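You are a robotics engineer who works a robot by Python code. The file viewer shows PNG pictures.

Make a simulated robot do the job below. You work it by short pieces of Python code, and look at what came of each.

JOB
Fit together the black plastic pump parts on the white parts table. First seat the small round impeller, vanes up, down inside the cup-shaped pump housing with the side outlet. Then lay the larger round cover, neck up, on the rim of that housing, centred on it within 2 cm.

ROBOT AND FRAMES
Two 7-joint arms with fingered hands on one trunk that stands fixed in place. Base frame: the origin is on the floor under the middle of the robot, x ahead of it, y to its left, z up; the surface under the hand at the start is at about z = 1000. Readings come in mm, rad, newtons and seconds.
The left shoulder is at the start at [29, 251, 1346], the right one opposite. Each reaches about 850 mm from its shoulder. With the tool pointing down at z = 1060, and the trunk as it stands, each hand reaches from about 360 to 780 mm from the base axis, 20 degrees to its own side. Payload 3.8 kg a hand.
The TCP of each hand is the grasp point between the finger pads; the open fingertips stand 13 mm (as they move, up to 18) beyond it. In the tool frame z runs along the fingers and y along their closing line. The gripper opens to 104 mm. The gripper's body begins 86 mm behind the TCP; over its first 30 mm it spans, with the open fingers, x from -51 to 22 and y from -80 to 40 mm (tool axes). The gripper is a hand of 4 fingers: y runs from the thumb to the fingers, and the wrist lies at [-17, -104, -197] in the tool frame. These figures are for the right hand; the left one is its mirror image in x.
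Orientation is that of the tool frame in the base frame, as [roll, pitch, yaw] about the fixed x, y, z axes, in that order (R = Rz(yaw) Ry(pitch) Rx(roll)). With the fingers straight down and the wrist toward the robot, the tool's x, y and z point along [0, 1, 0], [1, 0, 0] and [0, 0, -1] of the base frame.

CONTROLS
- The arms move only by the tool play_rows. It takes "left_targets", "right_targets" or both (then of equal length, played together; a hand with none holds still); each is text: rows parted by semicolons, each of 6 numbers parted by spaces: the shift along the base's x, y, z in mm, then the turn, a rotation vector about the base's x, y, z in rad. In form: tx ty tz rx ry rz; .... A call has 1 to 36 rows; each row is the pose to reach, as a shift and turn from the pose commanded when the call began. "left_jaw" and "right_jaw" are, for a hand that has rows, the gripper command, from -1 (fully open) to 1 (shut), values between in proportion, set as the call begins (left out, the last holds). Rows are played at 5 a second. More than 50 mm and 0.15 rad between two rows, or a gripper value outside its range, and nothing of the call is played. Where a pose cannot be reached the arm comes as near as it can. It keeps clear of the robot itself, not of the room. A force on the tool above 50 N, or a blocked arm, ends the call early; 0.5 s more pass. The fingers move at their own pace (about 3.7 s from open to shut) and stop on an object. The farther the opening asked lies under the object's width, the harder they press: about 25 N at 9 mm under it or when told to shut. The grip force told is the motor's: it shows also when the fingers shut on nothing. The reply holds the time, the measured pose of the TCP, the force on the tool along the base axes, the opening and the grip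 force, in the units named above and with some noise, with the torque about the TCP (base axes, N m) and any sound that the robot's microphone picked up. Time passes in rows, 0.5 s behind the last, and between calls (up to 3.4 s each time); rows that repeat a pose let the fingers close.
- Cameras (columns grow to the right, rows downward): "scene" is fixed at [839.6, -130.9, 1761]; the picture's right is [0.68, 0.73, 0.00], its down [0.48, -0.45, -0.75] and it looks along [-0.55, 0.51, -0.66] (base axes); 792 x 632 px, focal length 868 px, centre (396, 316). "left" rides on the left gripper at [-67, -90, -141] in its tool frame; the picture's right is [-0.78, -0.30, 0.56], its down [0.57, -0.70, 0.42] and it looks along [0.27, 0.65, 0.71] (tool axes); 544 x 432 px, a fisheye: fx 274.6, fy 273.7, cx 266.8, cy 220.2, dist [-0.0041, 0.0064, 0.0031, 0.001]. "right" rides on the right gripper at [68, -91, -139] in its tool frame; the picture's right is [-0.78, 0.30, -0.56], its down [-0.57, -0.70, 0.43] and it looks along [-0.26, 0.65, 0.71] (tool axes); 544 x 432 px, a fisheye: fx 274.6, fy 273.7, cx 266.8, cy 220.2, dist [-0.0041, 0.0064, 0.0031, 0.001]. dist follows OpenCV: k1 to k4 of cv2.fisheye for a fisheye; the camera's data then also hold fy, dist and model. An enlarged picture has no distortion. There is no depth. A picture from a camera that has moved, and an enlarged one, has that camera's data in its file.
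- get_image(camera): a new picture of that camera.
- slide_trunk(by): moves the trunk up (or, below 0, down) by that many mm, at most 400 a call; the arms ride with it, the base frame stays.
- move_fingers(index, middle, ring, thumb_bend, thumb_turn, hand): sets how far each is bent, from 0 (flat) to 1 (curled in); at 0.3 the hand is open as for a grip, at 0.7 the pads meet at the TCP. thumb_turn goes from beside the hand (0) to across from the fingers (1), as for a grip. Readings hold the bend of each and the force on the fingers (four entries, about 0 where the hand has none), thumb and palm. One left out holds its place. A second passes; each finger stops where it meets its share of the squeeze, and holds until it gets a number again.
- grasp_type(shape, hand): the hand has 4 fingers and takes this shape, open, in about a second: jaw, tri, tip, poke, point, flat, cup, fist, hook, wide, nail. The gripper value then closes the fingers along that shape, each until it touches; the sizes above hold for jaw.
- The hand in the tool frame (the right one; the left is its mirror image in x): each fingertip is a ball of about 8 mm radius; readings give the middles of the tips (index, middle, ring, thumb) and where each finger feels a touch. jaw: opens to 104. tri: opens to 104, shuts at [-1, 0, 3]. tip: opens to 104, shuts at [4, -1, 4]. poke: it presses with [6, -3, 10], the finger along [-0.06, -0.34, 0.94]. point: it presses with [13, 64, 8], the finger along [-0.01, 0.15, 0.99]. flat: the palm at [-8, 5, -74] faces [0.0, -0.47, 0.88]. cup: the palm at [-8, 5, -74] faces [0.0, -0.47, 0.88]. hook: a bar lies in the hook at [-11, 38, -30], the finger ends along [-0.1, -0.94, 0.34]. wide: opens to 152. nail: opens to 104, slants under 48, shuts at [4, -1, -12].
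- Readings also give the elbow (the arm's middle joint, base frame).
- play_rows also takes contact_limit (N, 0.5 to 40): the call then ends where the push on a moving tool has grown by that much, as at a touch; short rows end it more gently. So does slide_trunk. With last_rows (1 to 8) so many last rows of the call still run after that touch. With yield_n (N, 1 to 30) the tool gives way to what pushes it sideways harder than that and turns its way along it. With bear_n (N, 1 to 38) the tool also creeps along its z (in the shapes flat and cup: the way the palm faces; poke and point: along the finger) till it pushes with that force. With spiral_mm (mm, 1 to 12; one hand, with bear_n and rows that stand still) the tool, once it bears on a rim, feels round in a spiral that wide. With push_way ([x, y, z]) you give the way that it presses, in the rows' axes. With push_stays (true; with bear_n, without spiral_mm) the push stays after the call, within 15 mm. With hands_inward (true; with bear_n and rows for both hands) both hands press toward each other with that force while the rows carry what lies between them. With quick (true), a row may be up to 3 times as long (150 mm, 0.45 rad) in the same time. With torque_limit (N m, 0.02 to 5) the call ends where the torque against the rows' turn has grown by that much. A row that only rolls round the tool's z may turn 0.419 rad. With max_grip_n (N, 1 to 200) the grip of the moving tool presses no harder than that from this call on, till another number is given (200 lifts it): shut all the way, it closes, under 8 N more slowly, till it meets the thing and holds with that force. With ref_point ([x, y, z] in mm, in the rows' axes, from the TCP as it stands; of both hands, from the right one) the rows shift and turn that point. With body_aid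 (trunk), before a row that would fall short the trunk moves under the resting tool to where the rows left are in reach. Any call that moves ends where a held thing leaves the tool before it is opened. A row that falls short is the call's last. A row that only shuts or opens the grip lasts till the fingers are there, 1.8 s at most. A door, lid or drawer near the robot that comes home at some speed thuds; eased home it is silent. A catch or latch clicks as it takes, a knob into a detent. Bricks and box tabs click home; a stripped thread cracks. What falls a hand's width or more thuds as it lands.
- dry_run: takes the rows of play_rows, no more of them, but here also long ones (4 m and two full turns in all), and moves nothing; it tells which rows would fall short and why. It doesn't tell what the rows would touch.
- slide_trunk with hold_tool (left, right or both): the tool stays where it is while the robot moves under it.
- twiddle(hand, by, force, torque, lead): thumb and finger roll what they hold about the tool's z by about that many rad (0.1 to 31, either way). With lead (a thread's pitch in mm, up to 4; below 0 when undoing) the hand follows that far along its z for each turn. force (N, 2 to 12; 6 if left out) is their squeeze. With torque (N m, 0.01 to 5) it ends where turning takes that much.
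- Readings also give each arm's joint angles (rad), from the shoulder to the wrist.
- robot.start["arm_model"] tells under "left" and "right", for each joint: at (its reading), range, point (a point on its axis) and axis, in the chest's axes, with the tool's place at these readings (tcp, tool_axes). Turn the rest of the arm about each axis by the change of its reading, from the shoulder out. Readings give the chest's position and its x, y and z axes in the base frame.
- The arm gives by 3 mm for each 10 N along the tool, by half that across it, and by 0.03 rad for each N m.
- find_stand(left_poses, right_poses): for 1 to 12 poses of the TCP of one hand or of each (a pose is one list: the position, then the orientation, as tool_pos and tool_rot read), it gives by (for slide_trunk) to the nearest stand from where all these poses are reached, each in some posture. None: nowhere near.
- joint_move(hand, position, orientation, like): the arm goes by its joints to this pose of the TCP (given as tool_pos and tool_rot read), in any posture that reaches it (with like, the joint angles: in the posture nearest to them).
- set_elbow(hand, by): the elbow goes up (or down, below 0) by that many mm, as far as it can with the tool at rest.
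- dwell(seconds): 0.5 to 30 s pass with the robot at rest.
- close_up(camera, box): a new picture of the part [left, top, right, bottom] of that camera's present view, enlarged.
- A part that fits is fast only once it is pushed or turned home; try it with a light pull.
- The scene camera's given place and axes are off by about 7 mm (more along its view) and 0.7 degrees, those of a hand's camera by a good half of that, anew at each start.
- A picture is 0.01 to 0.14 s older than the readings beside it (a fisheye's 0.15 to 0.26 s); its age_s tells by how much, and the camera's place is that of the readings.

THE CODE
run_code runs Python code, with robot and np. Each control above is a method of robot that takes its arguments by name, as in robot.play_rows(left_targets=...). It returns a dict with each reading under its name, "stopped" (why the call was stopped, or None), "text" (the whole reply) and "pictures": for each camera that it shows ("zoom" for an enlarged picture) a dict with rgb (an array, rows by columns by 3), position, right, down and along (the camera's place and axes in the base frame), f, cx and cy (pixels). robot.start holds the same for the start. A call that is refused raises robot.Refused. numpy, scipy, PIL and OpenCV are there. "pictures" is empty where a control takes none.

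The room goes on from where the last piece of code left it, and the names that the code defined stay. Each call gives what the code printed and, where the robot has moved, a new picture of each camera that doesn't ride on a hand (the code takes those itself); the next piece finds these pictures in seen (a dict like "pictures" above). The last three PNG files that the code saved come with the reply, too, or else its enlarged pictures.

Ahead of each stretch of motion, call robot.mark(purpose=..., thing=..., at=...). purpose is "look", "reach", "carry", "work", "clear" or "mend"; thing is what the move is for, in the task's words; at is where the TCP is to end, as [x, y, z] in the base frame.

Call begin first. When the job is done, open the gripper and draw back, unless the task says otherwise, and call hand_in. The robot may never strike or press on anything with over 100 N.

Request:
begin()

```text
The code runs in /workdir/runs/start0.
t: 0.0
left_tool_pos: [347.6, 465.4, 1286.1]
left_tool_rot: [-3.139, 0.001, 1.572]
left_contact_force: [-0.3, 0.4, -0.5]
left_ft_torque: [0.01, 0.01, 0.01]
left_grip_width: 103.6
left_finger_force: 0.1
left_shape: jaw
left_bend: [0.3, 0.3, 0.3, 0.3, 0.98]
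left_finger forces: [0.0, 0.0, 0.1, 0.1, 0.0, 0.1]
left_fingertips: [[-12.3, 60.2, 2.5], [10.7, 59.8, 3.9], [34.8, 59.9, -0.5], [0.0, -60.3, 0.9]]
left_joint angles: [-0.164, 1.316, 0.901, 2.178, 1.457, -1.707, 0.405]
left_elbow: [34.8, 570.2, 1287.4]
right_tool_pos: [427.3, 53.4, 1237.2]
right_tool_rot: [-3.141, 0.004, 1.571]
right_contact_force: [-0.1, -0.3, 0.6]
right_ft_torque: [0.0, 0.01, -0.01]
right_grip_width: 103.4
right_finger_force: 0.1
right_shape: jaw
right_bend: [0.3, 0.3, 0.3, 0.3, 0.98]
right_finger forces: [0.0, 0.0, 0.0, 0.1, 0.1, 0.1]
right_fingertips: [[11.5, 59.1, 3.3], [-11.7, 59.6, 4.1], [-34.4, 59.7, 0.5], [-0.2, -60.1, 0.4]]
right_joint angles: [1.77, 0.124, -1.456, 1.862, -2.011, 1.745, -1.471]
right_elbow: [345.7, -259.9, 1407.3]
trunk travel left (down, up): [-497.0, 259.0]
chest position: [12.4, 2.4, 1346.4]
chest axes: [[0.9997, 0.0002, -0.0264], [-0.0002, 1.0, -0.0017], [0.0264, 0.0017, 0.9996]]
at 0 s; pictures: scene
```

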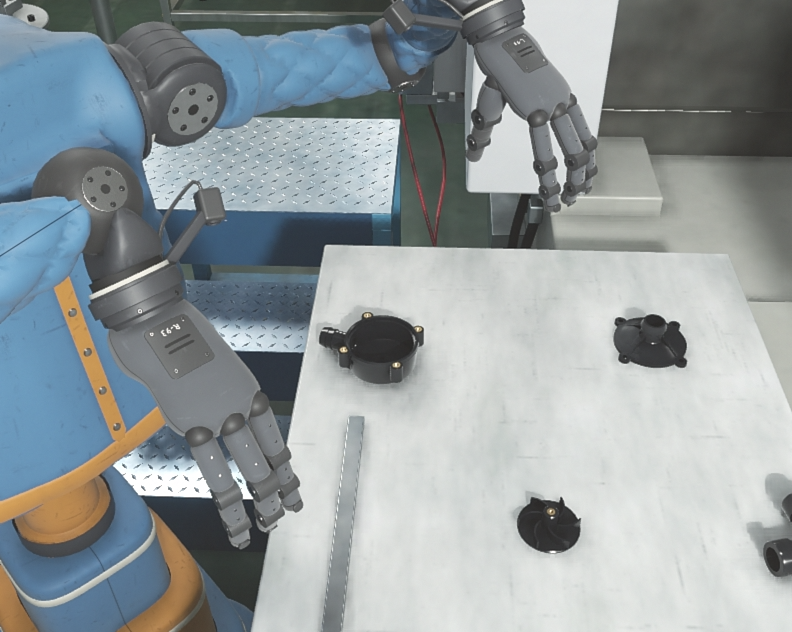

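```python
from PIL import Image
import json
s=robot.start
print({k:(v if k not in('pictures','text') else '') for k,v in s.items()})
p=s['pictures']['scene']; print({k:v for k,v in p.items() if k!='rgb'})
def save(p,n): Image.fromarray(np.asarray(p['rgb']).astype('uint8')).save(n)
Z={}
for n,b in dict(h=[305,285,445,405],i=[495,480,605,570],c=[595,295,705,385]).items():
    r=robot.close_up(camera='scene',box=b); Z[n]=r['pictures']['zoom']; save(Z[n],f'z_{n}.png'); print({k:v for k,v in Z[n].items() if k!='rgb'}, Z[n]['rgb'].shape)
```

```text
{'stopped': None, 'text': '', 't': 0.0, 'left_tool_pos': [347.6, 465.4, 1286.1], 'left_tool_rot': [-3.139, 0.001, 1.572], 'left_contact_force': [-0.3, 0.4, -0.5], 'left_ft_torque': [0.01, 0.01, 0.01], 'left_grip_width': 103.6, 'left_finger_force': 0.1, 'left_shape': 'jaw', 'left_bend': [0.3, 0.3, 0.3, 0.3, 0.98], 'left_finger forces': [0.0, 0.0, 0.1, 0.1, 0.0, 0.1], 'left_fingertips': [[-12.3, 60.2, 2.5], [10.7, 59.8, 3.9], [34.8, 59.9, -0.5], [0.0, -60.3, 0.9]], 'left_joint angles': [-0.164, 1.316, 0.901, 2.178, 1.457, -1.707, 0.405], 'left_elbow': [34.8, 570.2, 1287.4], 'right_tool_pos': [427.3, 53.4, 1237.2], 'right_tool_rot': [-3.141, 0.004, 1.571], 'right_contact_force': [-0.1, -0.3, 0.6], 'right_ft_torque': [0.0, 0.01, -0.01], 'right_grip_width': 103.4, 'right_finger_force': 0.1, 'right_shape': 'jaw', 'right_bend': [0.3, 0.3, 0.3, 0.3, 0.98], 'right_finger forces': [0.0, 0.0, 0.0, 0.1, 0.1, 0.1], 'right_fingertips': [[11.5, 59.1, 3.3], [-11.7, 59.6, 4.1], [-34.4, 59.7, 0.5], [-0.2, -60.1, 0.4]], 'right_joint angles': [1.77, 0.124, -1.456, 1.862, -2.011, 1.745, -1.471], 'right_elbow': [345.7, -259.9, 1407.3], 'trunk travel left (down, up)': [-497.0, 259.0], 'chest position': [12.4, 2.4, 1346.4], 'chest axes': [[0.9997, 0.0002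, -0.0264], [-0.0002, 1.0, -0.0017], [0.0264, 0.0017, 0.9996]], 'pictures': '', 'arm_model': {'left': {'at': [-0.16424, 1.3165, 0.90076, 2.17887, 1.45822, -1.70746, 0.40509], 'range': [[-1.15192, 2.96706], [-0.40143, 2.56563], [-2.56563, 2.56563], [0.03491, 2.51327], [-2.86234, 2.86234], [-2.00713, 2.00713], [-3.00197, 3.00197]], 'point': [[16.9, 179.4, 1.1], [16.9, 248.4, 1.2], [12.9, 342.1, -22.7], [25.5, 566.4, -59.1], [96.6, 555.9, 10.0], [223.5, 476.5, 146.2], [257.8, 476.6, 103.3]], 'axis': [[0.0, -1.0, -0.0017], [0.9869, 0.0003, -0.1613], [0.0406, -0.9683, 0.2466], [0.6765, -0.155, -0.7199], [-0.6267, 0.3921, -0.6734], [-0.3082, -0.9184, -0.248], [-0.6237, -0.0017, 0.7817]], 'slides': [False, False, False, False, False, False, False], 'tcp': [333.3, 460.1, -47.4], 'tool_axes': [[0.0002, 1.0, 0.0024], [0.9996, -0.0002, 0.0277], [0.0277, 0.0024, -0.9996]]}, 'right': {'at': [1.76907, 0.12444, -1.45508, 1.86174, -2.01079, 1.74568, -1.47079], 'range': [[-1.15192, 2.96706], [-0.40143, 2.56563], [-2.56563, 2.56563], [0.03491, 2.51327], [-2.86234, 2.86234], [-2.00713, 2.00713], [-3.00197, 3.00197]], 'point': [[16.9, -183.9, 0.5], [16.9, -252.9, 0.4], [110.9, -264.9, 19.5], [333.3, -263.8, 68.1], [344.0, -165.7, 82.2], [306.5, 32.6, 97.8], [340.8, 32.7, 54.8]], 'axis': [[0.0, -1.0, -0.0017], [0.1992, 0.0016, -0.98], [0.9724, -0.1244, 0.1974], [-0.2119, -0.1161, 0.9704], [-0.1852, 0.9797, 0.0768], [-0.778, -0.0985, -0.6206], [0.6235, 0.0016, -0.7819]], 'slides': [False, False, False, False, False, False, False], 'tcp': [416.3, 49.8, -95.8], 'tool_axes': [[0.0001, 1.0, 0.0022], [0.9996, -0.0002, 0.0274], [0.0274, 0.0022, -0.9996]]}}}
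{'position': array([ 839.6, -130.9, 1761. ]), 'right': array([0.6791, 0.734 , 0.    ]), 'down': array([ 0.4821, -0.4461, -0.754 ]), 'along': array([-0.5535,  0.5121, -0.6569]), 'f': 868.2, 'cx': 396.0, 'cy': 316.0, 'age_s': 0.042}
{'position': array([ 839.6, -130.9, 1761. ]), 'right': array([0.6791, 0.734 , 0.    ]), 'down': array([ 0.4821, -0.4461, -0.754 ]), 'along': array([-0.5535,  0.5121, -0.6569]), 'f': 4572.5, 'cx': 506.6, 'cy': 163.3, 'age_s': 0.042} (632, 792, 3)
{'position': array([ 839.6, -130.9, 1761. ]), 'right': array([0.6791, 0.734 , 0.    ]), 'down': array([ 0.4821, -0.4461, -0.754 ]), 'along': array([-0.5535,  0.5121, -0.6569]), 'f': 6096.7, 'cx': -685.4, 'cy': -1151.6, 'age_s': 0.042} (632, 792, 3)
{'position': array([ 839.6, -130.9, 1761. ]), 'right': array([0.6791, 0.734 , 0.    ]), 'down': array([ 0.4821, -0.4461, -0.754 ]), 'along': array([-0.5535,  0.5121, -0.6569]), 'f': 6096.7, 'cx': -1387.6, 'cy': 147.5, 'age_s': 0.042} (632, 792, 3)
at 0 s; pictures: z_h.png, z_i.png, z_c.png
```

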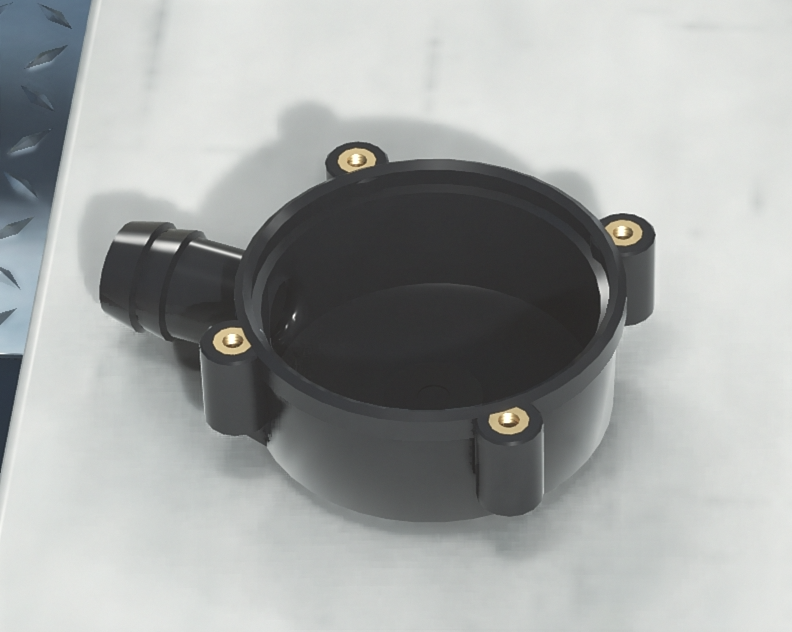

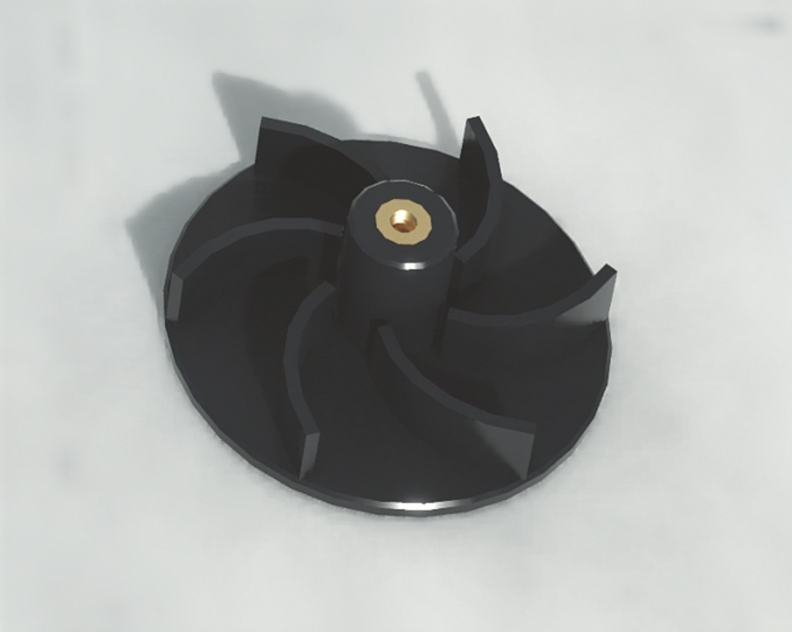

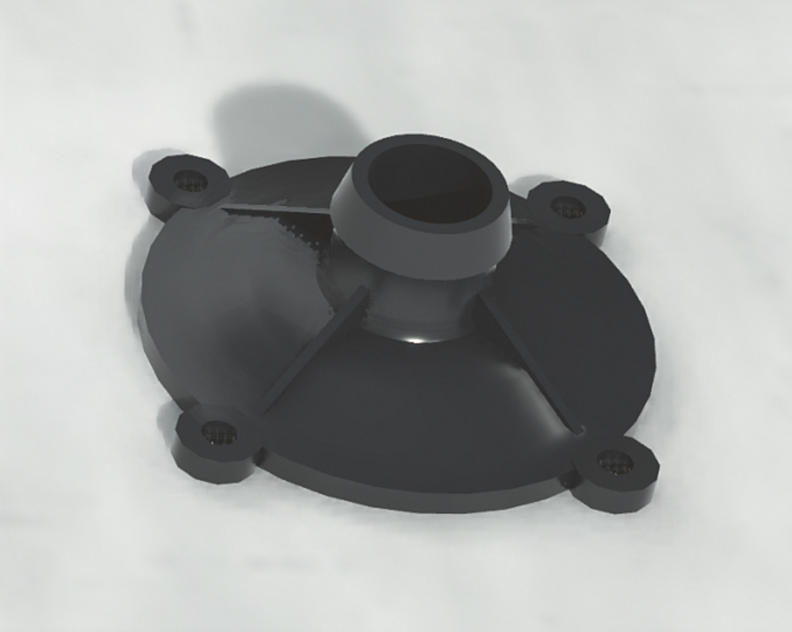

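```python
H0={}
for c in ['left','right']:
    r=robot.get_image(camera=c); H0[c]=r['pictures'][c]; save(H0[c],f'h_{c}.png'); print({k:v for k,v in H0[c].items() if k!='rgb'})
def ray(p,u,v):
    if 'dist' in p and p.get('dist') is not None:
        import cv2
        K=np.array([[p['f'],0,p['cx']],[0,p['fy'],p['cy']],[0,0,1.]])
        x,y=cv2.fisheye.undistortPoints(np.array([[[u,v]]],float),K,np.array(p['dist'],float))[0,0]
    else:
        x,y=(u-p['cx'])/p['f'],(v-p['cy'])/p['f']
    d=np.array(p['along'])+x*np.array(p['right'])+y*np.array(p['down'])
    return np.array(p['position'],float),d/np.linalg.norm(d)
def hit(p,u,v,z):
    o,d=ray(p,u,v); return o+d*(z-o[2])/d[2]
print(hit(Z['h'],430,395,1000),hit(Z['i'],387,325,1000),hit(Z['c'],398,330,1000))
S=s['pictures']['scene']
for uv in [(325,245),(727,255),(253,630),(356,417),(333,630)]: print(hit(S,*uv,1000))
```

```text
{'position': array([ 257.3,  397.8, 1428.3]), 'right': array([-0.2966, -0.7766, -0.5558]), 'down': array([-0.7022,  0.5718, -0.4242]), 'along': array([ 0.6472,  0.2644, -0.715 ]), 'f': 274.6, 'cx': 266.8, 'cy': 220.2, 'fy': 273.7, 'dist': array([-0.0041,  0.0064,  0.0031,  0.001 ]), 'model': 'fisheye', 'age_s': 0.165}
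{'position': array([ 336.5,  121.7, 1376.8]), 'right': array([ 0.2961, -0.7761,  0.5568]), 'down': array([-0.7024, -0.5719, -0.4238]), 'along': array([ 0.6474, -0.2655, -0.7144]), 'f': 274.6, 'cx': 266.8, 'cy': 220.2, 'fy': 273.7, 'dist': array([-0.0041,  0.0064,  0.0031,  0.001 ]), 'model': 'fisheye', 'age_s': 0.178}
[ 247.92080397  391.53503214 1000.        ] [ 551.98981225  352.40093784 1000.        ] [ 458.60847622  668.45928977 1000.        ]
[  10.55688147  493.70802972 1000.        ]
[ 425.70157299  906.50873583 1000.        ]
[ 437.65606477   57.27435022 1000.        ]
[ 299.26216243  304.86952449 1000.        ]
[ 488.88244034  112.64198336 1000.        ]
at 0 s; pictures: h_left.png, h_right.png
```

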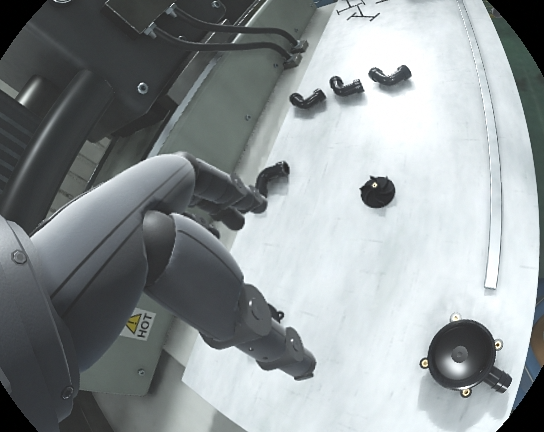

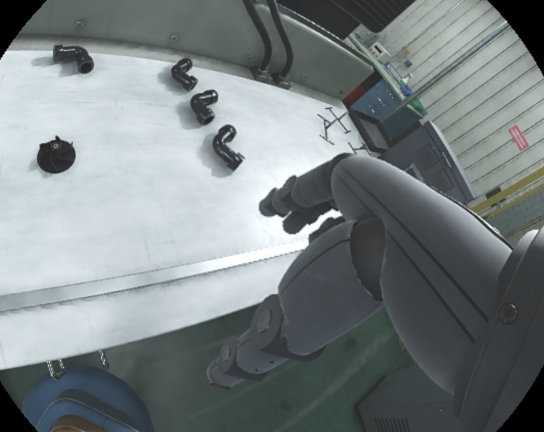

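```python
for n,c,b in [('lh','left',[410,305,525,405]),('li','left',[350,168,406,214]),('ri','right',[28,130,86,178])]:
    r=robot.close_up(camera=c,box=b); Z[n]=r['pictures']['zoom']; save(Z[n],f'z_{n}.png'); print({k:v for k,v in Z[n].items() if k!='rgb'}, Z[n]['rgb'].shape)
```

```text
{'position': array([ 257.3,  397.8, 1428.3]), 'right': array([-0.2966, -0.7766, -0.5558]), 'down': array([-0.7022,  0.5718, -0.4242]), 'along': array([ 0.6472,  0.2644, -0.715 ]), 'f': 303.9, 'cx': -108.0, 'cy': -108.0, 'age_s': 0.165} (544, 544, 3)
{'position': array([ 257.3,  397.8, 1428.3]), 'right': array([-0.2966, -0.7766, -0.5558]), 'down': array([-0.7022,  0.5718, -0.4242]), 'along': array([ 0.6472,  0.2644, -0.715 ]), 'f': 2029.4, 'cx': -617.2, 'cy': 510.9, 'age_s': 0.165} (544, 544, 3)
{'position': array([ 336.5,  121.7, 1376.8]), 'right': array([ 0.2961, -0.7761,  0.5568]), 'down': array([-0.7024, -0.5719, -0.4238]), 'along': array([ 0.6474, -0.2655, -0.7144]), 'f': 1173.2, 'cx': 1460.2, 'cy': 655.8, 'age_s': 0.178} (544, 544, 3)
at 0 s; pictures: z_lh.png, z_li.png, z_ri.png
```

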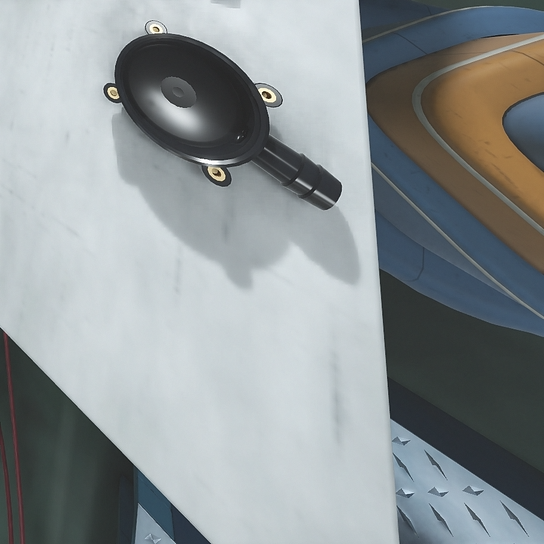

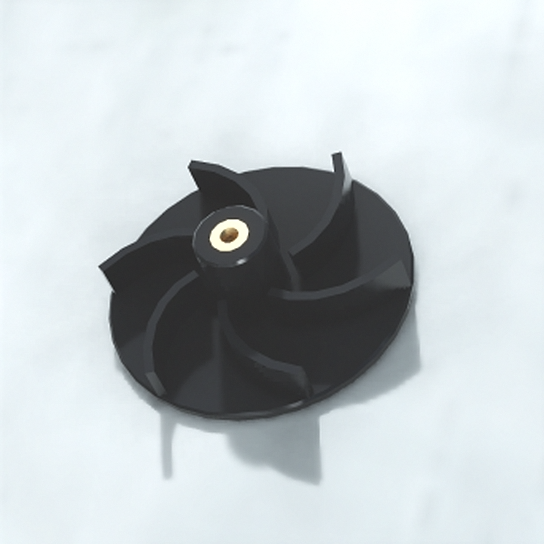

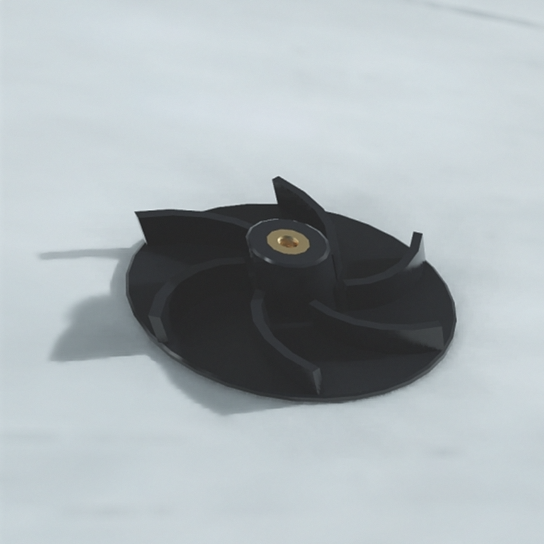

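```python
def tri(obs):
    A=np.zeros((3,3));b=np.zeros(3);R=[]
    for p,u,v in obs:
        o,d=ray(p,u,v);M=np.eye(3)-np.outer(d,d);A+=M;b+=M@o;R.append((o,M))
    x=np.linalg.solve(A,b)
    return x,[round(float(np.linalg.norm(M@(x-o))),1) for o,M in R]
np.set_printoptions(precision=2,suppress=True,linewidth=150)
oi=[(Z['i'],403,221),(Z['li'],229,235),(Z['ri'],288,241.5)]
print(tri(oi)); print(tri(oi[:2]),tri(oi[1:]),tri(oi[::2]))
# housing inserts
pairs=[((357,160),(217,173)),((623,232),(112.5,92)),((508,419),(156,29)),((232,340),(267,95))]
for a,b in pairs: print(tri([(Z['h'],*a),(Z['lh'],*b)]))
from scipy.optimize import least_squares
def circ(p,pts,z):
    P=np.array([hit(p,u,v,z)[:2] for u,v in pts])
    f=lambda c: np.linalg.norm(P-c[:2],axis=1)-c[2]
    r=least_squares(f,[*P.mean(0),20]); return r.x, np.abs(r.fun).max()
for z in [990,1000,1010]:
    print(z,circ(Z['i'],[(165,290),(200,196),(380,140),(530,197),(611,350),(580,432),(420,506),(300,480),(200,405)],z),
     circ(Z['li'],[(109,310),(160,218),(300,167),(380,198),(413,265),(380,345),(240,413),(140,382)],z),
     circ(Z['ri'],[(127,278),(240,204),(380,230),(455,315),(420,375),(320,399),(200,370)],z))
```

```text
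(array([ 539.72,  346.77, 1019.97]), [13.0, 11.8, 11.7])
(array([ 546.39,  342.93, 1024.38]), [10.2, 10.2]) (array([ 521.54,  337.6 , 1040.63]), [4.7, 4.7]) (array([540.88, 367.03, 996.58]), [3.3, 3.3])
(array([ 194.79,  398.31, 1039.78]), [13.6, 13.6])
(array([ 257.36,  428.51, 1035.93]), [12.4, 12.4])
(array([ 286.64,  364.  , 1038.9 ]), [12.6, 12.6])
(array([ 224.17,  335.06, 1041.74]), [13.1, 13.1])
990 (array([547.05, 359.73,  33.28]), np.float64(0.4833927565723428)) (array([545.64, 333.95,  33.72]), np.float64(0.48404020584275287)) (array([530.17, 351.55,  34.1 ]), np.float64(0.3193393620528795))
1000 (array([550.85, 353.37,  32.85]), np.float64(0.4771230709104941)) (array([539.06, 335.41,  32.95]), np.float64(0.4729966233200855)) (array([525.16, 345.61,  33.21]), np.float64(0.311083432460066))
1010 (array([554.64, 347.01,  32.42]), np.float64(0.47085338525361564)) (array([532.48, 336.87,  32.18]), np.float64(0.46195304110893787)) (array([520.15, 339.67,  32.33]), np.float64(0.3028275029763918))
at 0 s; pictures: none, as the robot has not moved
```

```python
from scipy.spatial.transform import Rotation as Rot
import cv2
def proj(p,X):
    X=np.atleast_2d(X)-np.array(p['position'])
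    x,y,z=X@np.array(p['right']),X@np.array(p['down']),X@np.array(p['along'])
    if p.get('dist') is not None:
        r=np.hypot(x,y);th=np.arctan2(r,z);k=p['dist'];td=th*(1+k[0]*th**2+k[1]*th**4+k[2]*th**6+k[3]*th**8)
        return np.c_[p['cx']+p['f']*td*x/r,p['cy']+p['fy']*td*y/r]
    return np.c_[p['cx']+p['f']*x/z,p['cy']+p['f']*y/z]
def pose(r,h='left'): return np.array(r[h+'_tool_pos']),Rot.from_euler('xyz',r[h+'_tool_rot']).as_matrix()
def tips(r,h='left'):
    t,R=pose(r,h); return t+np.array(r[h+'_fingertips'])@R.T
def axis_z(p,u,v,c):
    o,d=ray(p,u,v); t=((c[:2]-o[:2])@d[:2])/(d[:2]@d[:2]); X=o+t*d; return X[2],np.linalg.norm(X[:2]-c[:2])
print(axis_z(Z['i'],403,221,np.array([550.85,353.37])),axis_z(Z['li'],229,235,np.array([539.06,335.41])),axis_z(Z['ri'],288,241.5,np.array([525.16,345.61])))
def drawtips(p,T,n,rad=8):
    im=np.ascontiguousarray(p['rgb']).astype('uint8').copy()
    for X in T:
        uv=proj(p,X)[0]; d=X-p['position']; d/=np.linalg.norm(d); a=np.cross(d,[0,0,1.]);a/=np.linalg.norm(a);b=np.cross(d,a)
        P=proj(p,np.array([X+rad*(a*np.cos(t)+b*np.sin(t)) for t in np.linspace(0,6.283,40)]))
        cv2.polylines(im,[P.round().astype('int32')],True,(255,0,0),1); cv2.circle(im,tuple(int(round(q)) for q in uv),2,(255,0,0),-1)
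    Image.fromarray(im).save(n)
for n,c,b,h in [('sl','scene',[455,100,610,224],'left'),('sr','scene',[190,455,320,560],'right'),('lf','left',[190,160,350,400],'left')]:
    r=robot.close_up(camera=c,box=b); Z[n]=r['pictures']['zoom']; drawtips(Z[n],tips(s,h),f'z_{n}.png'); print(proj(Z[n],tips(s,h)))
```

```text
(np.float64(1023.4311672654857), np.float64(0.10400704588009287)) (np.float64(1023.6101541729303), np.float64(0.04147138076832885)) (np.float64(1024.1402430302828), np.float64(0.054903664435649674))
[[404.09 536.46]
 [478.43 496.84]
 [559.89 432.42]
 [  0.08 269.04]]
[[ 462.18  301.79]
 [ 309.31  415.16]
 [ 147.33  506.45]
 [-141.4  -199.45]]
[[246.46  90.65]
 [206.87 124.89]
 [158.29 152.54]
 [332.3  416.71]]
at 0 s; pictures: z_sl.png, z_sr.png, z_lf.png
```

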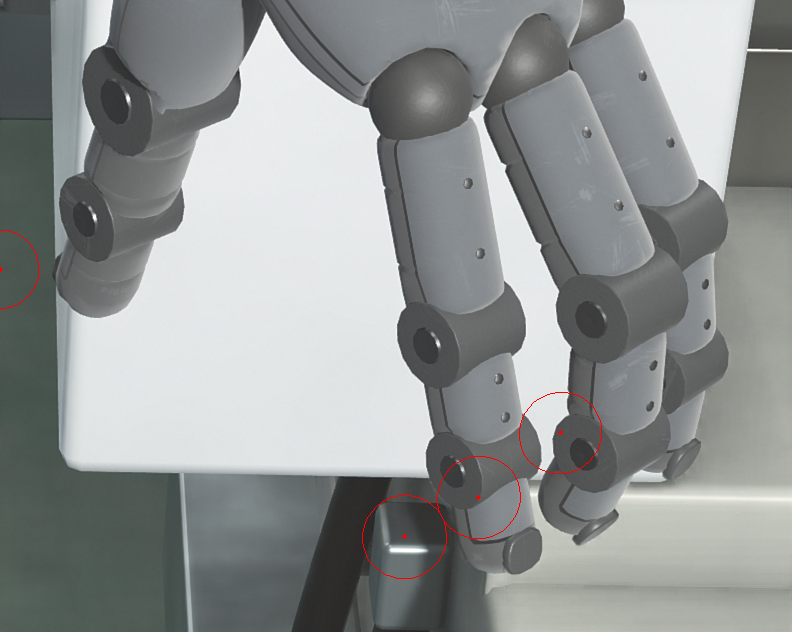

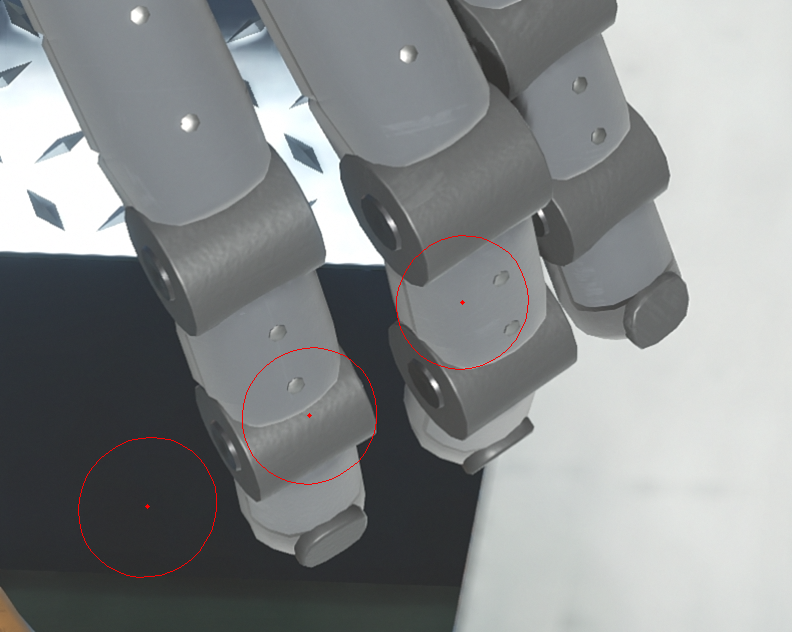

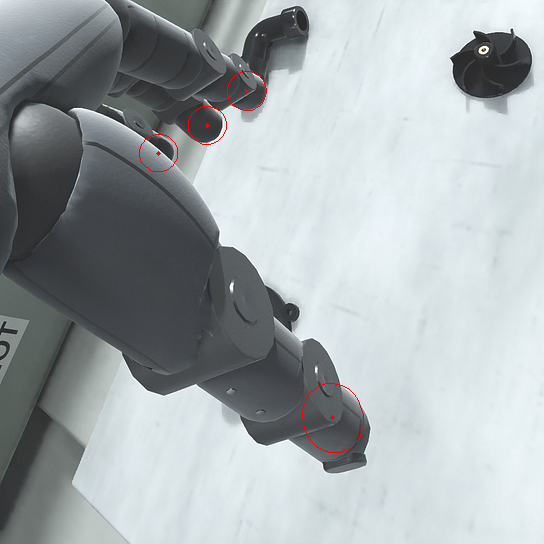

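```python
for k in Z: Z[k]['cam']={'lh':'left','li':'left','lf':'left','ri':'right'}.get(k,'scene')
S['cam']='scene';H0['left']['cam']='left';H0['right']['cam']='right'
CAL={c:np.zeros(6) for c in ['scene','left','right']}
def cor(p,cal=None):
    e=(cal or CAL)[p['cam']]; R=np.c_[p['right'],p['down'],p['along']]
    q=dict(p); q['position']=np.array(p['position'])+R@e[:3]; R2=R@Rot.from_rotvec(e[3:]).as_matrix()
    q['right'],q['down'],q['along']=R2.T; return q
TL,TR=tips(s,'left'),tips(s,'right')
KN=[(Z['sl'],uv,X,1.5) for uv,X in zip([(498,535),(576,498),(662,437),(97,277)],TL)]+[(Z['sr'],uv,X,1.5) for uv,X in zip([(615,280),(466,400),(300,490)],TR)]+[(Z['lf'],uv,X,1.2) for uv,X in zip([(247,93),(206,125),(156,153),(340,422)],TL)]
FE={'hub':oi}
for i,(a,b) in enumerate(pairs): FE[f'ins{i}']=[(Z['h'],*a),(Z['lh'],*b)]
def perr(p,uv,X,cal):
    q=cor(p,cal);o,d=ray(q,*uv);a=np.cross(d,q['down']);a/=np.linalg.norm(a);b=np.cross(d,a);return np.array([(X-o)@a,(X-o)@b])
def BA():
    global CAL,PT
    names=list(FE);cams=list(CAL)
    def un(x): return {c:x[6*i:6*i+6] for i,c in enumerate(cams)},{n:x[18+3*i:21+3*i] for i,n in enumerate(names)}
    def f(x):
        cal,P=un(x);r=[]
        for c in cams: r+=list(cal[c]/(np.array([6,6,10,.011,.011,.011])*(1 if c=='scene' else .5)))
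        for p,uv,X,sg in KN: r+=list(perr(p,uv,X,cal)/sg)
        for n in names:
            for p,u,v in FE[n]:
                sg=0.4 if p['cam']=='scene' else 0.3+0.002*np.linalg.norm(P[n]-p['position'])
                r+=list(perr(p,(u,v),P[n],cal)/sg)
        zz=np.array([P[f'ins{i}'][2] for i in range(4)]); r+=list((zz-zz.mean())/0.2)
        return np.array(r)
    x0=np.r_[np.concatenate([CAL[c] for c in cams]),np.concatenate([tri(FE[n])[0] for n in names])]
    r=least_squares(f,x0,x_scale='jac');CAL,PT=un(r.x)
    sd=un(np.sqrt(np.diag(np.linalg.inv(r.jac.T@r.jac))))
    for c in cams: print(c,CAL[c][:3],np.degrees(CAL[c][3:]))
    for n in names: print(n,PT[n],sd[1][n])
    print('cost',2*r.cost,len(r.fun)-len(r.x))
BA()
zi=cor(Z['i']);zd=PT['hub'][2]-23.5
ci=circ(zi,[(165,290),(200,196),(380,140),(530,197),(611,350),(580,432),(420,506),(300,480),(200,405)],zd);print(ci)
c0=ci[0][:2]
# vane outer edge heights
for bot,top in [((526,478),(535,431)),((607,320),(616,272)),((300,478),(305,435)),((167,318),(172,274))]:
    B=hit(zi,*bot,zd);print(B[:2]-c0,np.linalg.norm(B[:2]-c0),axis_z(zi,*top,B)[0]-zd)
# vane inner ends
for h in [10,11,12,13,14,15,16]:
    P=np.array([hit(zi,*uv,zd+h)[:2]-c0 for uv in [(329,287),(385,325),(451,313),(461,260)]]);print(h,np.linalg.norm(P,axis=1),np.degrees(np.arctan2(P[:,1],P[:,0])))
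print('hub top',circ(zi,[(348,220),(403,180),(457,225),(405,264)],PT['hub'][2]))
zh=cor(Z['h']);ch=np.mean([PT[f'ins{i}'] for i in range(4)],0);print('ch',ch)
def circ_at(p,pts,c):
    f=lambda x:[np.linalg.norm(hit(p,u,v,x[0])[:2]-c[:2])-x[1] for u,v in pts]
    r=least_squares(f,[c[2],30]);return r.x,np.abs(r.fun).max()
print('rim out',circ_at(zh,[(235,290),(430,159),(627,285),(430,421)],ch))
print('rim in',circ_at(zh,[(251,290),(430,169),(611,285),(430,409)],ch))
print('step in',circ_at(zh,[(268,308),(430,192),(601,300)],ch))
print('floor c',axis_z(zh,433,395,ch))
```

```text
scene [-7.05  4.24 -5.95] [ 0.32 -0.88  0.2 ]
left [-0.55 -0.36  3.21] [-0.11  0.1   0.21]
right [ 4.17 -2.2   9.22] [0.06 0.45 0.22]
hub [ 536.89  337.3  1023.85] [1.38 1.6  2.15]
ins0 [ 186.23  391.24 1038.24] [1.87 1.58 2.51]
ins1 [ 249.67  420.39 1038.25] [1.6  1.59 2.5 ]
ins2 [ 278.46  357.09 1038.26] [1.51 1.45 2.49]
ins3 [ 215.1   327.98 1038.25] [1.78 1.46 2.5 ]
cost 20.247917959437444 33
(array([536.7 , 337.2 ,  32.93]), np.float64(0.5958587613252817))
[32.19 -6.66] 32.87592133504138 11.60891163919905
[22.79 23.72] 32.888953224066405 11.753540716291468
[  9.91 -30.78] 32.3344326729578 10.567696271691602
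[-21.87 -24.05] 32.50745145524526 10.819756407480327
10 [ 9.75  8.94 10.23 10.93] [-121.12  -56.48    7.23   62.34]
11 [10.1   9.68 10.56 10.56] [-117.29  -56.57    3.53   58.8 ]
12 [10.48 10.43 10.93 10.24] [-113.73  -56.65    0.06   55.01]
13 [10.91 11.17 11.33  9.96] [-110.43  -56.71   -3.17   50.99]
14 [11.37 11.91 11.77  9.73] [-107.39  -56.77   -6.17   46.76]
15 [11.86 12.65 12.25  9.55] [-104.59  -56.82   -8.94   42.36]
16 [12.37 13.39 12.74  9.44] [-102.02  -56.86  -11.5    37.82]
hub top (array([536.94, 337.1 ,   7.72]), np.float64(0.20726351697962286))
ch [ 232.37  374.18 1038.25]
rim out (array([1038.09,   45.93]), np.float64(0.39283808596182723))
rim in (array([1038.19,   42.13]), np.float64(0.4320900121213427))
step in (array([1033.09,   39.29]), np.float64(0.9483618615948757))
floor c (np.float64(1002.6367976146336), np.float64(0.12529394254257414))
at 0 s; pictures: none, as the robot has not moved
```

```python
t0,R0=pose(s,'left')
def on_tool_plane(p,u,v,x,t,R):
    o,d=ray(cor(p),u,v);o=R.T@(o-t);d=R.T@d;return o+d*(x-o[0])/d[0]
for n,uv,x in [('mcp',(420,95),-15),('pip',(462,330),-13),('dip',(483,455),-12.5),('tip',(498,535),-12.3),('pip side',(427,345),-23.5),('dip side',(451,468),-22),('t1',(162,88),0),('t2',(122,205),0),('tt',(97,277),0),('t1s',(116,100),-12.5),('t2s',(85,218),-11)]:
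    print(n,on_tool_plane(Z['sl'],*uv,x,t0,R0))
zc=cor(Z['c'])
for z in [1003,1006,1009]:
    L=np.array([hit(zc,*uv,z) for uv in [(190,180),(567,207),(616,461),(219,432)]]);cc=L.mean(0);print(z,cc,np.linalg.norm(L-cc,axis=1),np.degrees(np.arctan2(*(L-cc)[:,1::-1].T)))
    zt=axis_z(zc,430,183,cc);print(' top',zt,circ(zc,[(352,175),(420,134),(508,192),(440,233)],zt[0]),'barb',circ_at(zc,[(331,213),(425,279),(512,228),(360,256),(480,270)],cc),'base',circ_at(zc,[(415,341),(370,331),(465,333)],cc))
I=np.array([PT[f'ins{i}'] for i in range(4)]);print(np.degrees(np.arctan2(*(I-ch)[:,1::-1].T)),np.linalg.norm(I-ch,axis=1))
# vane top curves
for pts in [[(385,325),(400,355),(425,383),(470,410),(533,428)],[(329,287),(305,315),(292,355),(297,400),(312,433)],[(451,313),(500,321),(550,314),(585,295),(612,268)]]:
    P=np.array([hit(zi,*uv,zd+11.2)[:2]-c0 for uv in pts]);print(np.linalg.norm(P,axis=1),np.degrees(np.arctan2(P[:,1],P[:,0]))%60)
r=robot.close_up(camera='scene',box=[380,0,660,224]);save(r['pictures']['zoom'],'a.png')
```

```text
mcp [-15.    30.9  -82.05]
pip [-13.    45.15 -37.68]
dip [-12.5   53.18 -13.42]
tip [-12.3   58.9    2.18]
pip side [-23.5   45.35 -38.85]
dip side [-22.    53.12 -14.63]
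t1 [  0.   -45.5  -48.59]
t2 [  0.   -54.4  -18.53]
tt [  0.   -60.23   0.85]
t1s [-12.5  -46.42 -50.16]
t2s [-11.   -54.46 -19.76]
1003 [ 440.84  651.47 1003.  ] [49.24 48.81 49.26 49.03] [175.81  85.78  -3.93 -94.24]
 top (np.float64(1035.6981637901022), np.float64(0.1273181089777475)) (array([440.94, 651.49,  13.65]), np.float64(0.03671240386577246)) barb (array([973.64,  57.01]), np.float64(12.954302249091057)) base (array([1011.21,   15.56]), np.float64(0.042103884856523166))
1006 [ 442.42  648.33 1006.  ] [49.05 48.61 49.07 48.83] [175.81  85.78  -3.93 -94.24]
 top (np.float64(1038.568873654056), np.float64(0.12681468695877277)) (array([442.51, 648.36,  13.6 ]), np.float64(0.0365672412311131)) barb (array([976.75,  56.78]), np.float64(12.903080287097978)) base (array([1014.18,   15.5 ]), np.float64(0.04193740404624435))
1009 [ 444.   645.2 1009. ] [48.85 48.42 48.87 48.64] [175.81  85.78  -3.93 -94.24]
 top (np.float64(1041.4395835180098), np.float64(0.12631126493984957)) (array([444.09, 645.23,  13.54]), np.float64(0.03642207860212032)) barb (array([979.87,  56.56]), np.float64(12.851858384354507)) base (array([1017.15,   15.44]), np.float64(0.04177092366239776))
[ 159.7    69.47  -20.34 -110.49] [49.19 49.35 49.16 49.32]
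[ 9.83 14.81 19.76 25.6  32.09] [ 3.41 14.1  23.65 35.72 48.77]
[10.17 15.9  22.2  28.08 32.03] [ 3.44 16.57 29.02 40.73 48.96]
[10.63 17.05 23.35 28.03 32.4 ] [ 2.81 15.99 28.21 38.49 48.19]
at 0 s; pictures: a.png
```

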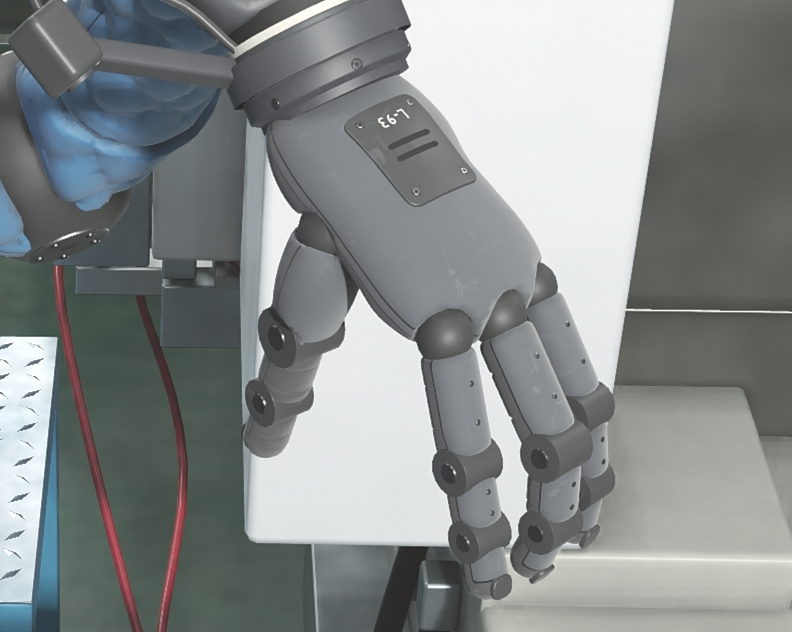

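```python
def Rt(psi): return Rot.from_euler('xyz',[np.pi,0,np.pi/2+np.radians(psi)])
def rowstr(L,p0,Rr0): return '; '.join(' '.join(f'{v:.4f}' for v in [*(np.array(p)-p0),*(R*Rr0.inv()).as_rotvec()]) for p,R in L)
Rr0=Rot.from_matrix(R0)
for psi in [25,0,-20,-45,-65]:
    L=[([537,337,1100],Rt(16)),([537,337,1023],Rt(16)),([537,337,1100],Rt(16)),([232,374,1100],Rt(psi)),([232,374,1060],Rt(psi)),([232,374,1026],Rt(psi))]
    print(psi,robot.dry_run(left_targets=rowstr(L,t0,Rr0))['text'])
for psi in [25,0,-45,-65]:
    print(psi,robot.find_stand(left_poses=[[537,337,1023,*Rt(16).as_euler('xyz')],[232,374,1026,*Rt(psi).as_euler('xyz')],[232,374,1100,*Rt(psi).as_euler('xyz')],[442,649,1026,*Rt(41).as_euler('xyz')]])['text'])
```

```text
25 left hand would fall short: row 4, 5, 6 (row 4: joint 4 at its end (1 is at the shoulder); short by 137.0 mm and 0.07 rad; the last pose is in reach with the trunk moved by 100.0 mm; with body_aid the robot looks for a place from which the rows are in reach)
left fingertips at the last pose, as now bent (base frame): [[289.0, 386.0, 1026.0], [280.0, 407.0, 1025.0], [270.0, 429.0, 1029.0], [176.0, 346.0, 1027.0]]
0 left hand would fall short: row 4, 5, 6 (row 4: joint 4 at its end (1 is at the shoulder); short by 127.0 mm and 0.122 rad; the last pose is in reach with the trunk moved by 100.0 mm; with body_aid the robot looks for a place from which the rows are in reach)
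left fingertips at the last pose, as now bent (base frame): [[289.0, 360.0, 1026.0], [290.0, 383.0, 1025.0], [290.0, 407.0, 1029.0], [170.0, 372.0, 1027.0]]
-20 left hand would fall short: row 4, 5, 6 (row 4: joint 4 at its end (1 is at the shoulder); short by 105.0 mm and 0.209 rad; the last pose is in reach with the trunk moved by 50.0 mm; with body_aid the robot looks for a place from which the rows are in reach)
left fingertips at the last pose, as now bent (base frame): [[281.0, 340.0, 1026.0], [290.0, 361.0, 1025.0], [298.0, 384.0, 1029.0], [174.0, 392.0, 1027.0]]
-45 every row is in reach
left fingertips at the last pose, as now bent (base frame): [[263.0, 321.0, 1026.0], [280.0, 337.0, 1025.0], [297.0, 354.0, 1029.0], [188.0, 414.0, 1027.0]]
-65 every row is in reach
left fingertips at the last pose, as now bent (base frame): [[244.0, 313.0, 1026.0], [265.0, 322.0, 1025.0], [287.0, 332.0, 1029.0], [205.0, 426.0, 1027.0]]
25 by: -400.0
0 by: -400.0
-45 by: 0.0
-65 by: 0.0
at 0 s; pictures: scene
```

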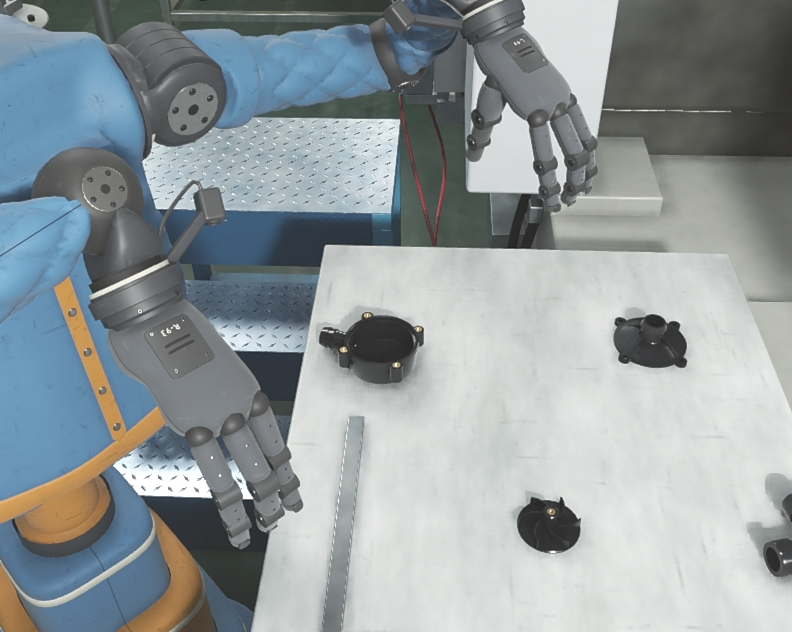

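```python
for pi_,pc in [(-43.5,-49),(16.5,-40)]:
    L=[([537,337,1100],Rt(pi_)),([537,337,1023],Rt(pi_)),([537,337,1090],Rt(pi_)),([232,374,1090],Rt(-60)),([232,374,1026],Rt(-60)),([232,374,1100],Rt(-60)),([442,649,1090],Rt(pc)),([442,649,1026],Rt(pc)),([442,649,1090],Rt(pc)),([232,374,1090],Rt(pc-16.3)),([232,374,1065],Rt(pc-16.3)),([232,374,1130],Rt(pc-16.3))]
    r=robot.dry_run(left_targets=rowstr(L,t0,Rr0));print(pi_,pc,r['text'])
print(r.keys())
cc=np.array([442,649.2,1005.2])
print('barb',[ (z,circ(zc,[(331,213),(425,279),(512,228),(360,256),(480,270)],z)) for z in (1026,1028,1030)])
# rib along -4 deg
def on_plane(p,u,v,P0,n):
    o,d=ray(p,u,v);return o+d*((P0-o)@n)/(d@n)
a=np.radians(-94.2);n=np.array([-np.sin(a),np.cos(a),0])
for uv in [(363,287),(310,345),(256,408)]:
    X=on_plane(zc,*uv,cc,n);print(np.linalg.norm((X-cc)[:2]),X[2])
```

```text
-43.5 -49 every row is in reach
left fingertips at the last pose, as now bent (base frame): [[244.0, 313.0, 1130.0], [265.0, 322.0, 1129.0], [287.0, 332.0, 1133.0], [205.0, 426.0, 1131.0]]
16.5 -40 every row is in reach
left fingertips at the last pose, as now bent (base frame): [[253.0, 316.0, 1130.0], [272.0, 328.0, 1129.0], [292.0, 341.0, 1133.0], [197.0, 422.0, 1131.0]]
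dict_keys(['stopped', 'text', 'every row is in reach', 'left fingertips at the last pose, as now bent (base frame)', 'pictures'])
barb [(1026, (array([440.43, 652.29,  16.01]), np.float64(0.35411000349398947))), (1028, (array([441.52, 650.14,  15.97]), np.float64(0.35314737644728744))), (1030, (array([442.6 , 647.98,  15.92]), np.float64(0.35218474941924427)))]
13.528173044114665 1020.2425026292987
26.28304390933792 1013.3784836675571
38.968179825799076 1005.2758134796677
at 0 s; pictures: scene
```

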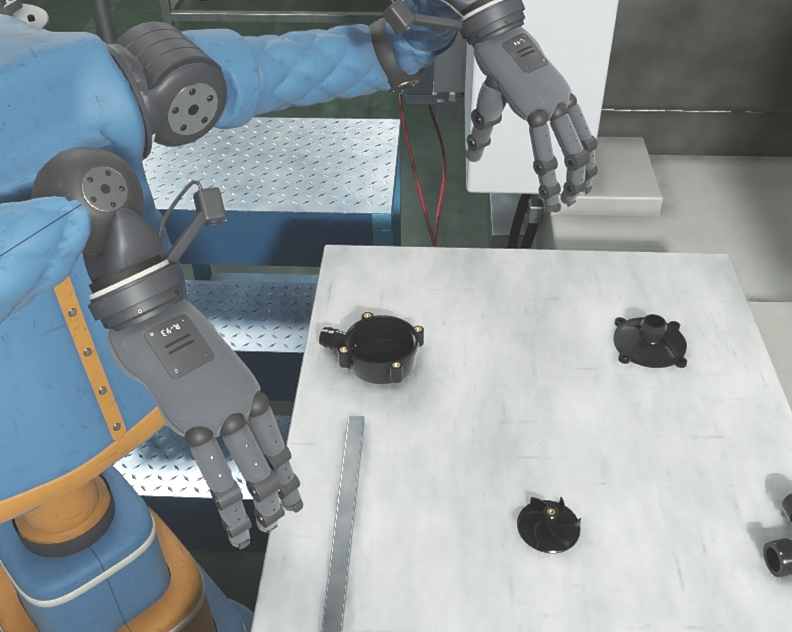

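```python
cmd_p=t0.copy();cmd_R=Rr0
def show(r):
    for k in r:
        if k.startswith('left_') or k in('t','stopped') or (not k.startswith('right_') and k not in('text','pictures','chest axes','trunk travel left (down, up)')): print(k,r[k])
def ease(n):
    u=np.arange(1,n+1)/n;return u*u*(3-2*u)
def play(L,**kw):
    global cmd_p,cmd_R,last
    r=robot.play_rows(left_targets=rowstr(L,cmd_p,cmd_R),**kw)
    if r['stopped']: cmd_p=np.array(r['left_tool_pos']);cmd_R=Rot.from_euler('xyz',r['left_tool_rot'])
    else: cmd_p=np.array(L[-1][0],float);cmd_R=L[-1][1]
    last=r;show(r);return r
def bez(ctrl,R1,n):
    from math import comb
    C=np.array([cmd_p]+[np.array(c,float) for c in ctrl]);m=len(C)-1
    u=np.linspace(0,1,400);P=sum(comb(m,k)*(u**k*(1-u)**(m-k))[:,None]*C[k] for k in range(m+1))
    sl=np.r_[0,np.cumsum(np.linalg.norm(np.diff(P,axis=0),axis=1))];sl/=sl[-1]
    rv=(R1*cmd_R.inv()).as_rotvec()
    return [(np.array([np.interp(e,sl,P[:,j]) for j in range(3)]),Rot.from_rotvec(rv*e)*cmd_R) for e in ease(n)]
def jaw(w): return 1-2*w/104
def zoom(n,cam,X,half):
    p=robot.get_image(camera=cam)['pictures'][cam];p['cam']=cam;Z[n+'_full']=p
    u,v=proj(cor(p),np.array(X,float))[0];H,W=p['rgb'].shape[:2]
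    b=[int(max(0,u-half)),int(max(0,v-half*.8)),int(min(W,u+half)),int(min(H,v+half*.8))]
    z=robot.close_up(camera=cam,box=b)['pictures']['zoom'];z['cam']=cam;Z[n]=z;return z
robot.mark(purpose='reach',thing='small round impeller',at=[537,337,1023])
r=robot.grasp_type(shape='tri',hand='left');print(r['left_fingertips'],r['left_tool_pos'])
r=play(bez([[520,348,1190],[537,337,1062]],Rt(-43.5),14),left_jaw=jaw(38))
T=tips(r)
drawtips(cor(zoom('l1','left',[537,337,1030],85)),T,'a.png')
drawtips(cor(zoom('s1','scene',[537,337,1035],75)),T,'b.png')
save(Z['l1_full'],'c.png');r1=r
print(proj(cor(Z['l1']),PT['hub']))
```

```text
[[-12.3, 60.2, 2.5], [10.7, 59.8, 3.9], [30.0, -7.5, -48.3], [0.0, -60.3, 0.9]] [347.7, 465.1, 1286.5]
stopped None
t 4.9
left_tool_pos [536.1, 334.3, 1065.6]
left_tool_rot [3.139, 0.001, 0.812]
left_contact_force [-1.0, 0.3, -0.4]
left_ft_torque [-0.02, -0.04, 0.01]
left_grip_width 37.3
left_finger_force 0.0
left_shape tri
left_bend [0.55, 0.56, 0.95, 0.56, 1.0]
left_finger forces [0.0, 0.1, 0.0, 0.0, 0.0, 0.0]
left_fingertips [[-9.1, 26.8, 4.1], [11.4, 26.9, 3.8], [29.9, -7.3, -53.7], [0.9, -26.1, 3.7]]
left_joint angles [-1.114, 2.183, 0.663, 1.593, 2.281, -0.449, -0.651]
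left_elbow [221.0, 504.2, 1408.2]
left joints allow a turn about the tool's z of [0.349, -0.349]
chest position [12.9, 1.6, 1346.9]
[[271.21 254.14]]
at 5 s; pictures: scene, a.png, b.png, c.png
```

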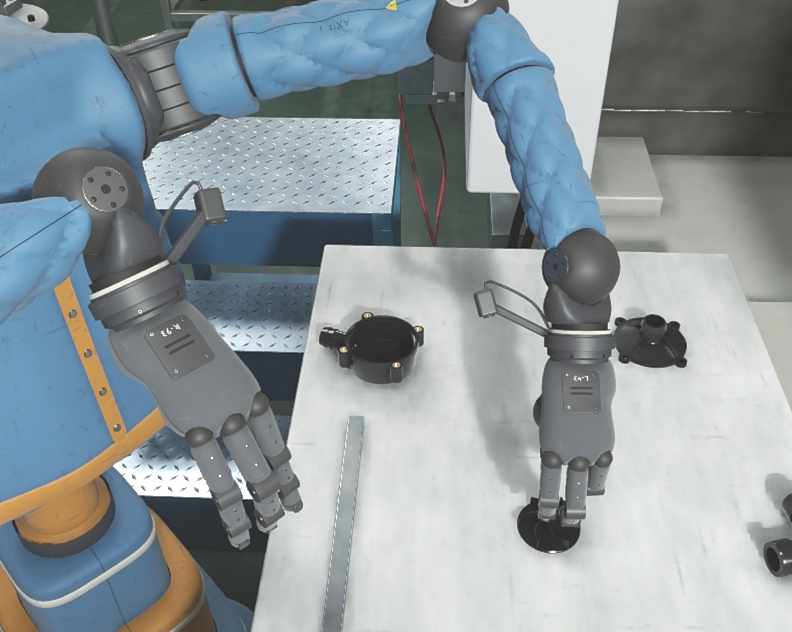

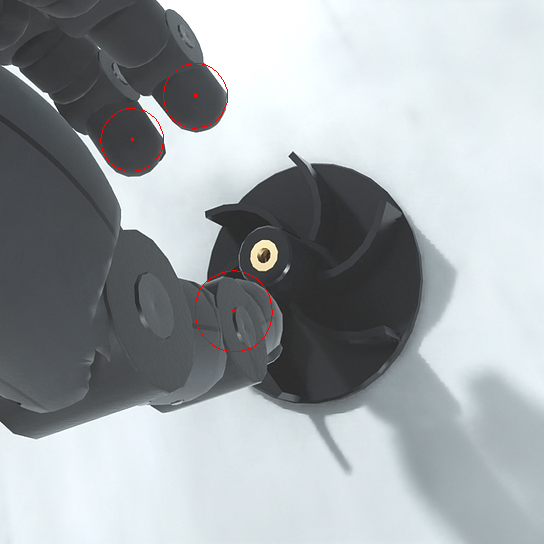

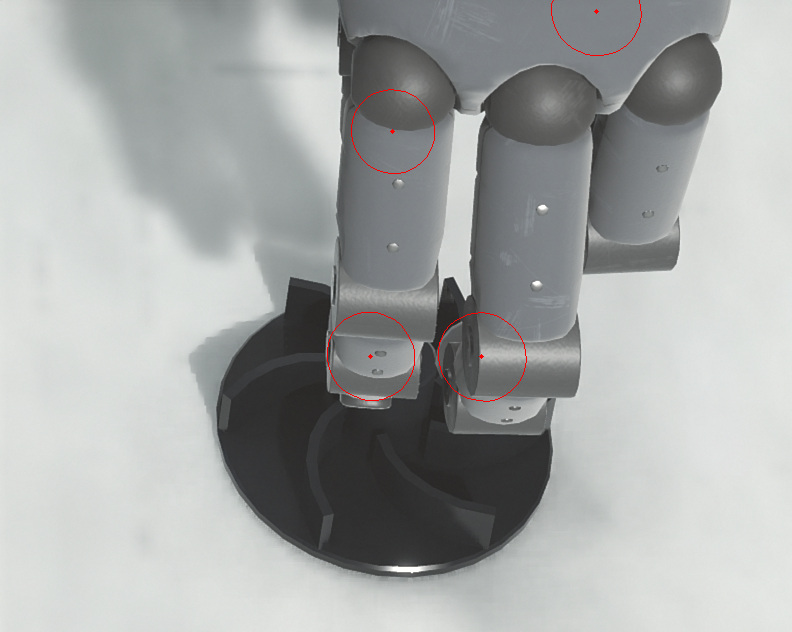

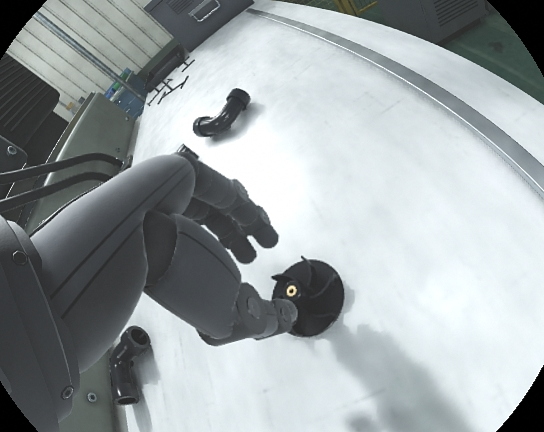

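```python
r=robot.get_image(camera='left');print(r['text'][:900])
z=zoom('l2','left',[537,337,1040],70)
print(z['position'],Z['l1']['position'])
def up(p,n,g=0.6,k=2,T=None):
    im=(255*(np.asarray(p['rgb'])/255.)**g).astype('uint8');im=cv2.resize(im,None,fx=k,fy=k,interpolation=cv2.INTER_CUBIC)
    q=cor(p);q['rgb']=im;q['f']=p['f']*k;q['cx']=p['cx']*k;q['cy']=p['cy']*k
    drawtips(q,[] if T is None else T,n)
up(z,'a.png',T=T)
print(2*proj(cor(z),T),2*proj(cor(z),PT['hub']))
```

```text
taken
[ 423.9  349.1 1205.2] [ 423.9  349.1 1205.2]
[[ 417.8   149.76]
 [ 259.08  260.58]
 [-310.94  500.25]
 [ 514.35  690.8 ]] [[610.27 549.72]]
at 5 s; pictures: a.png
```

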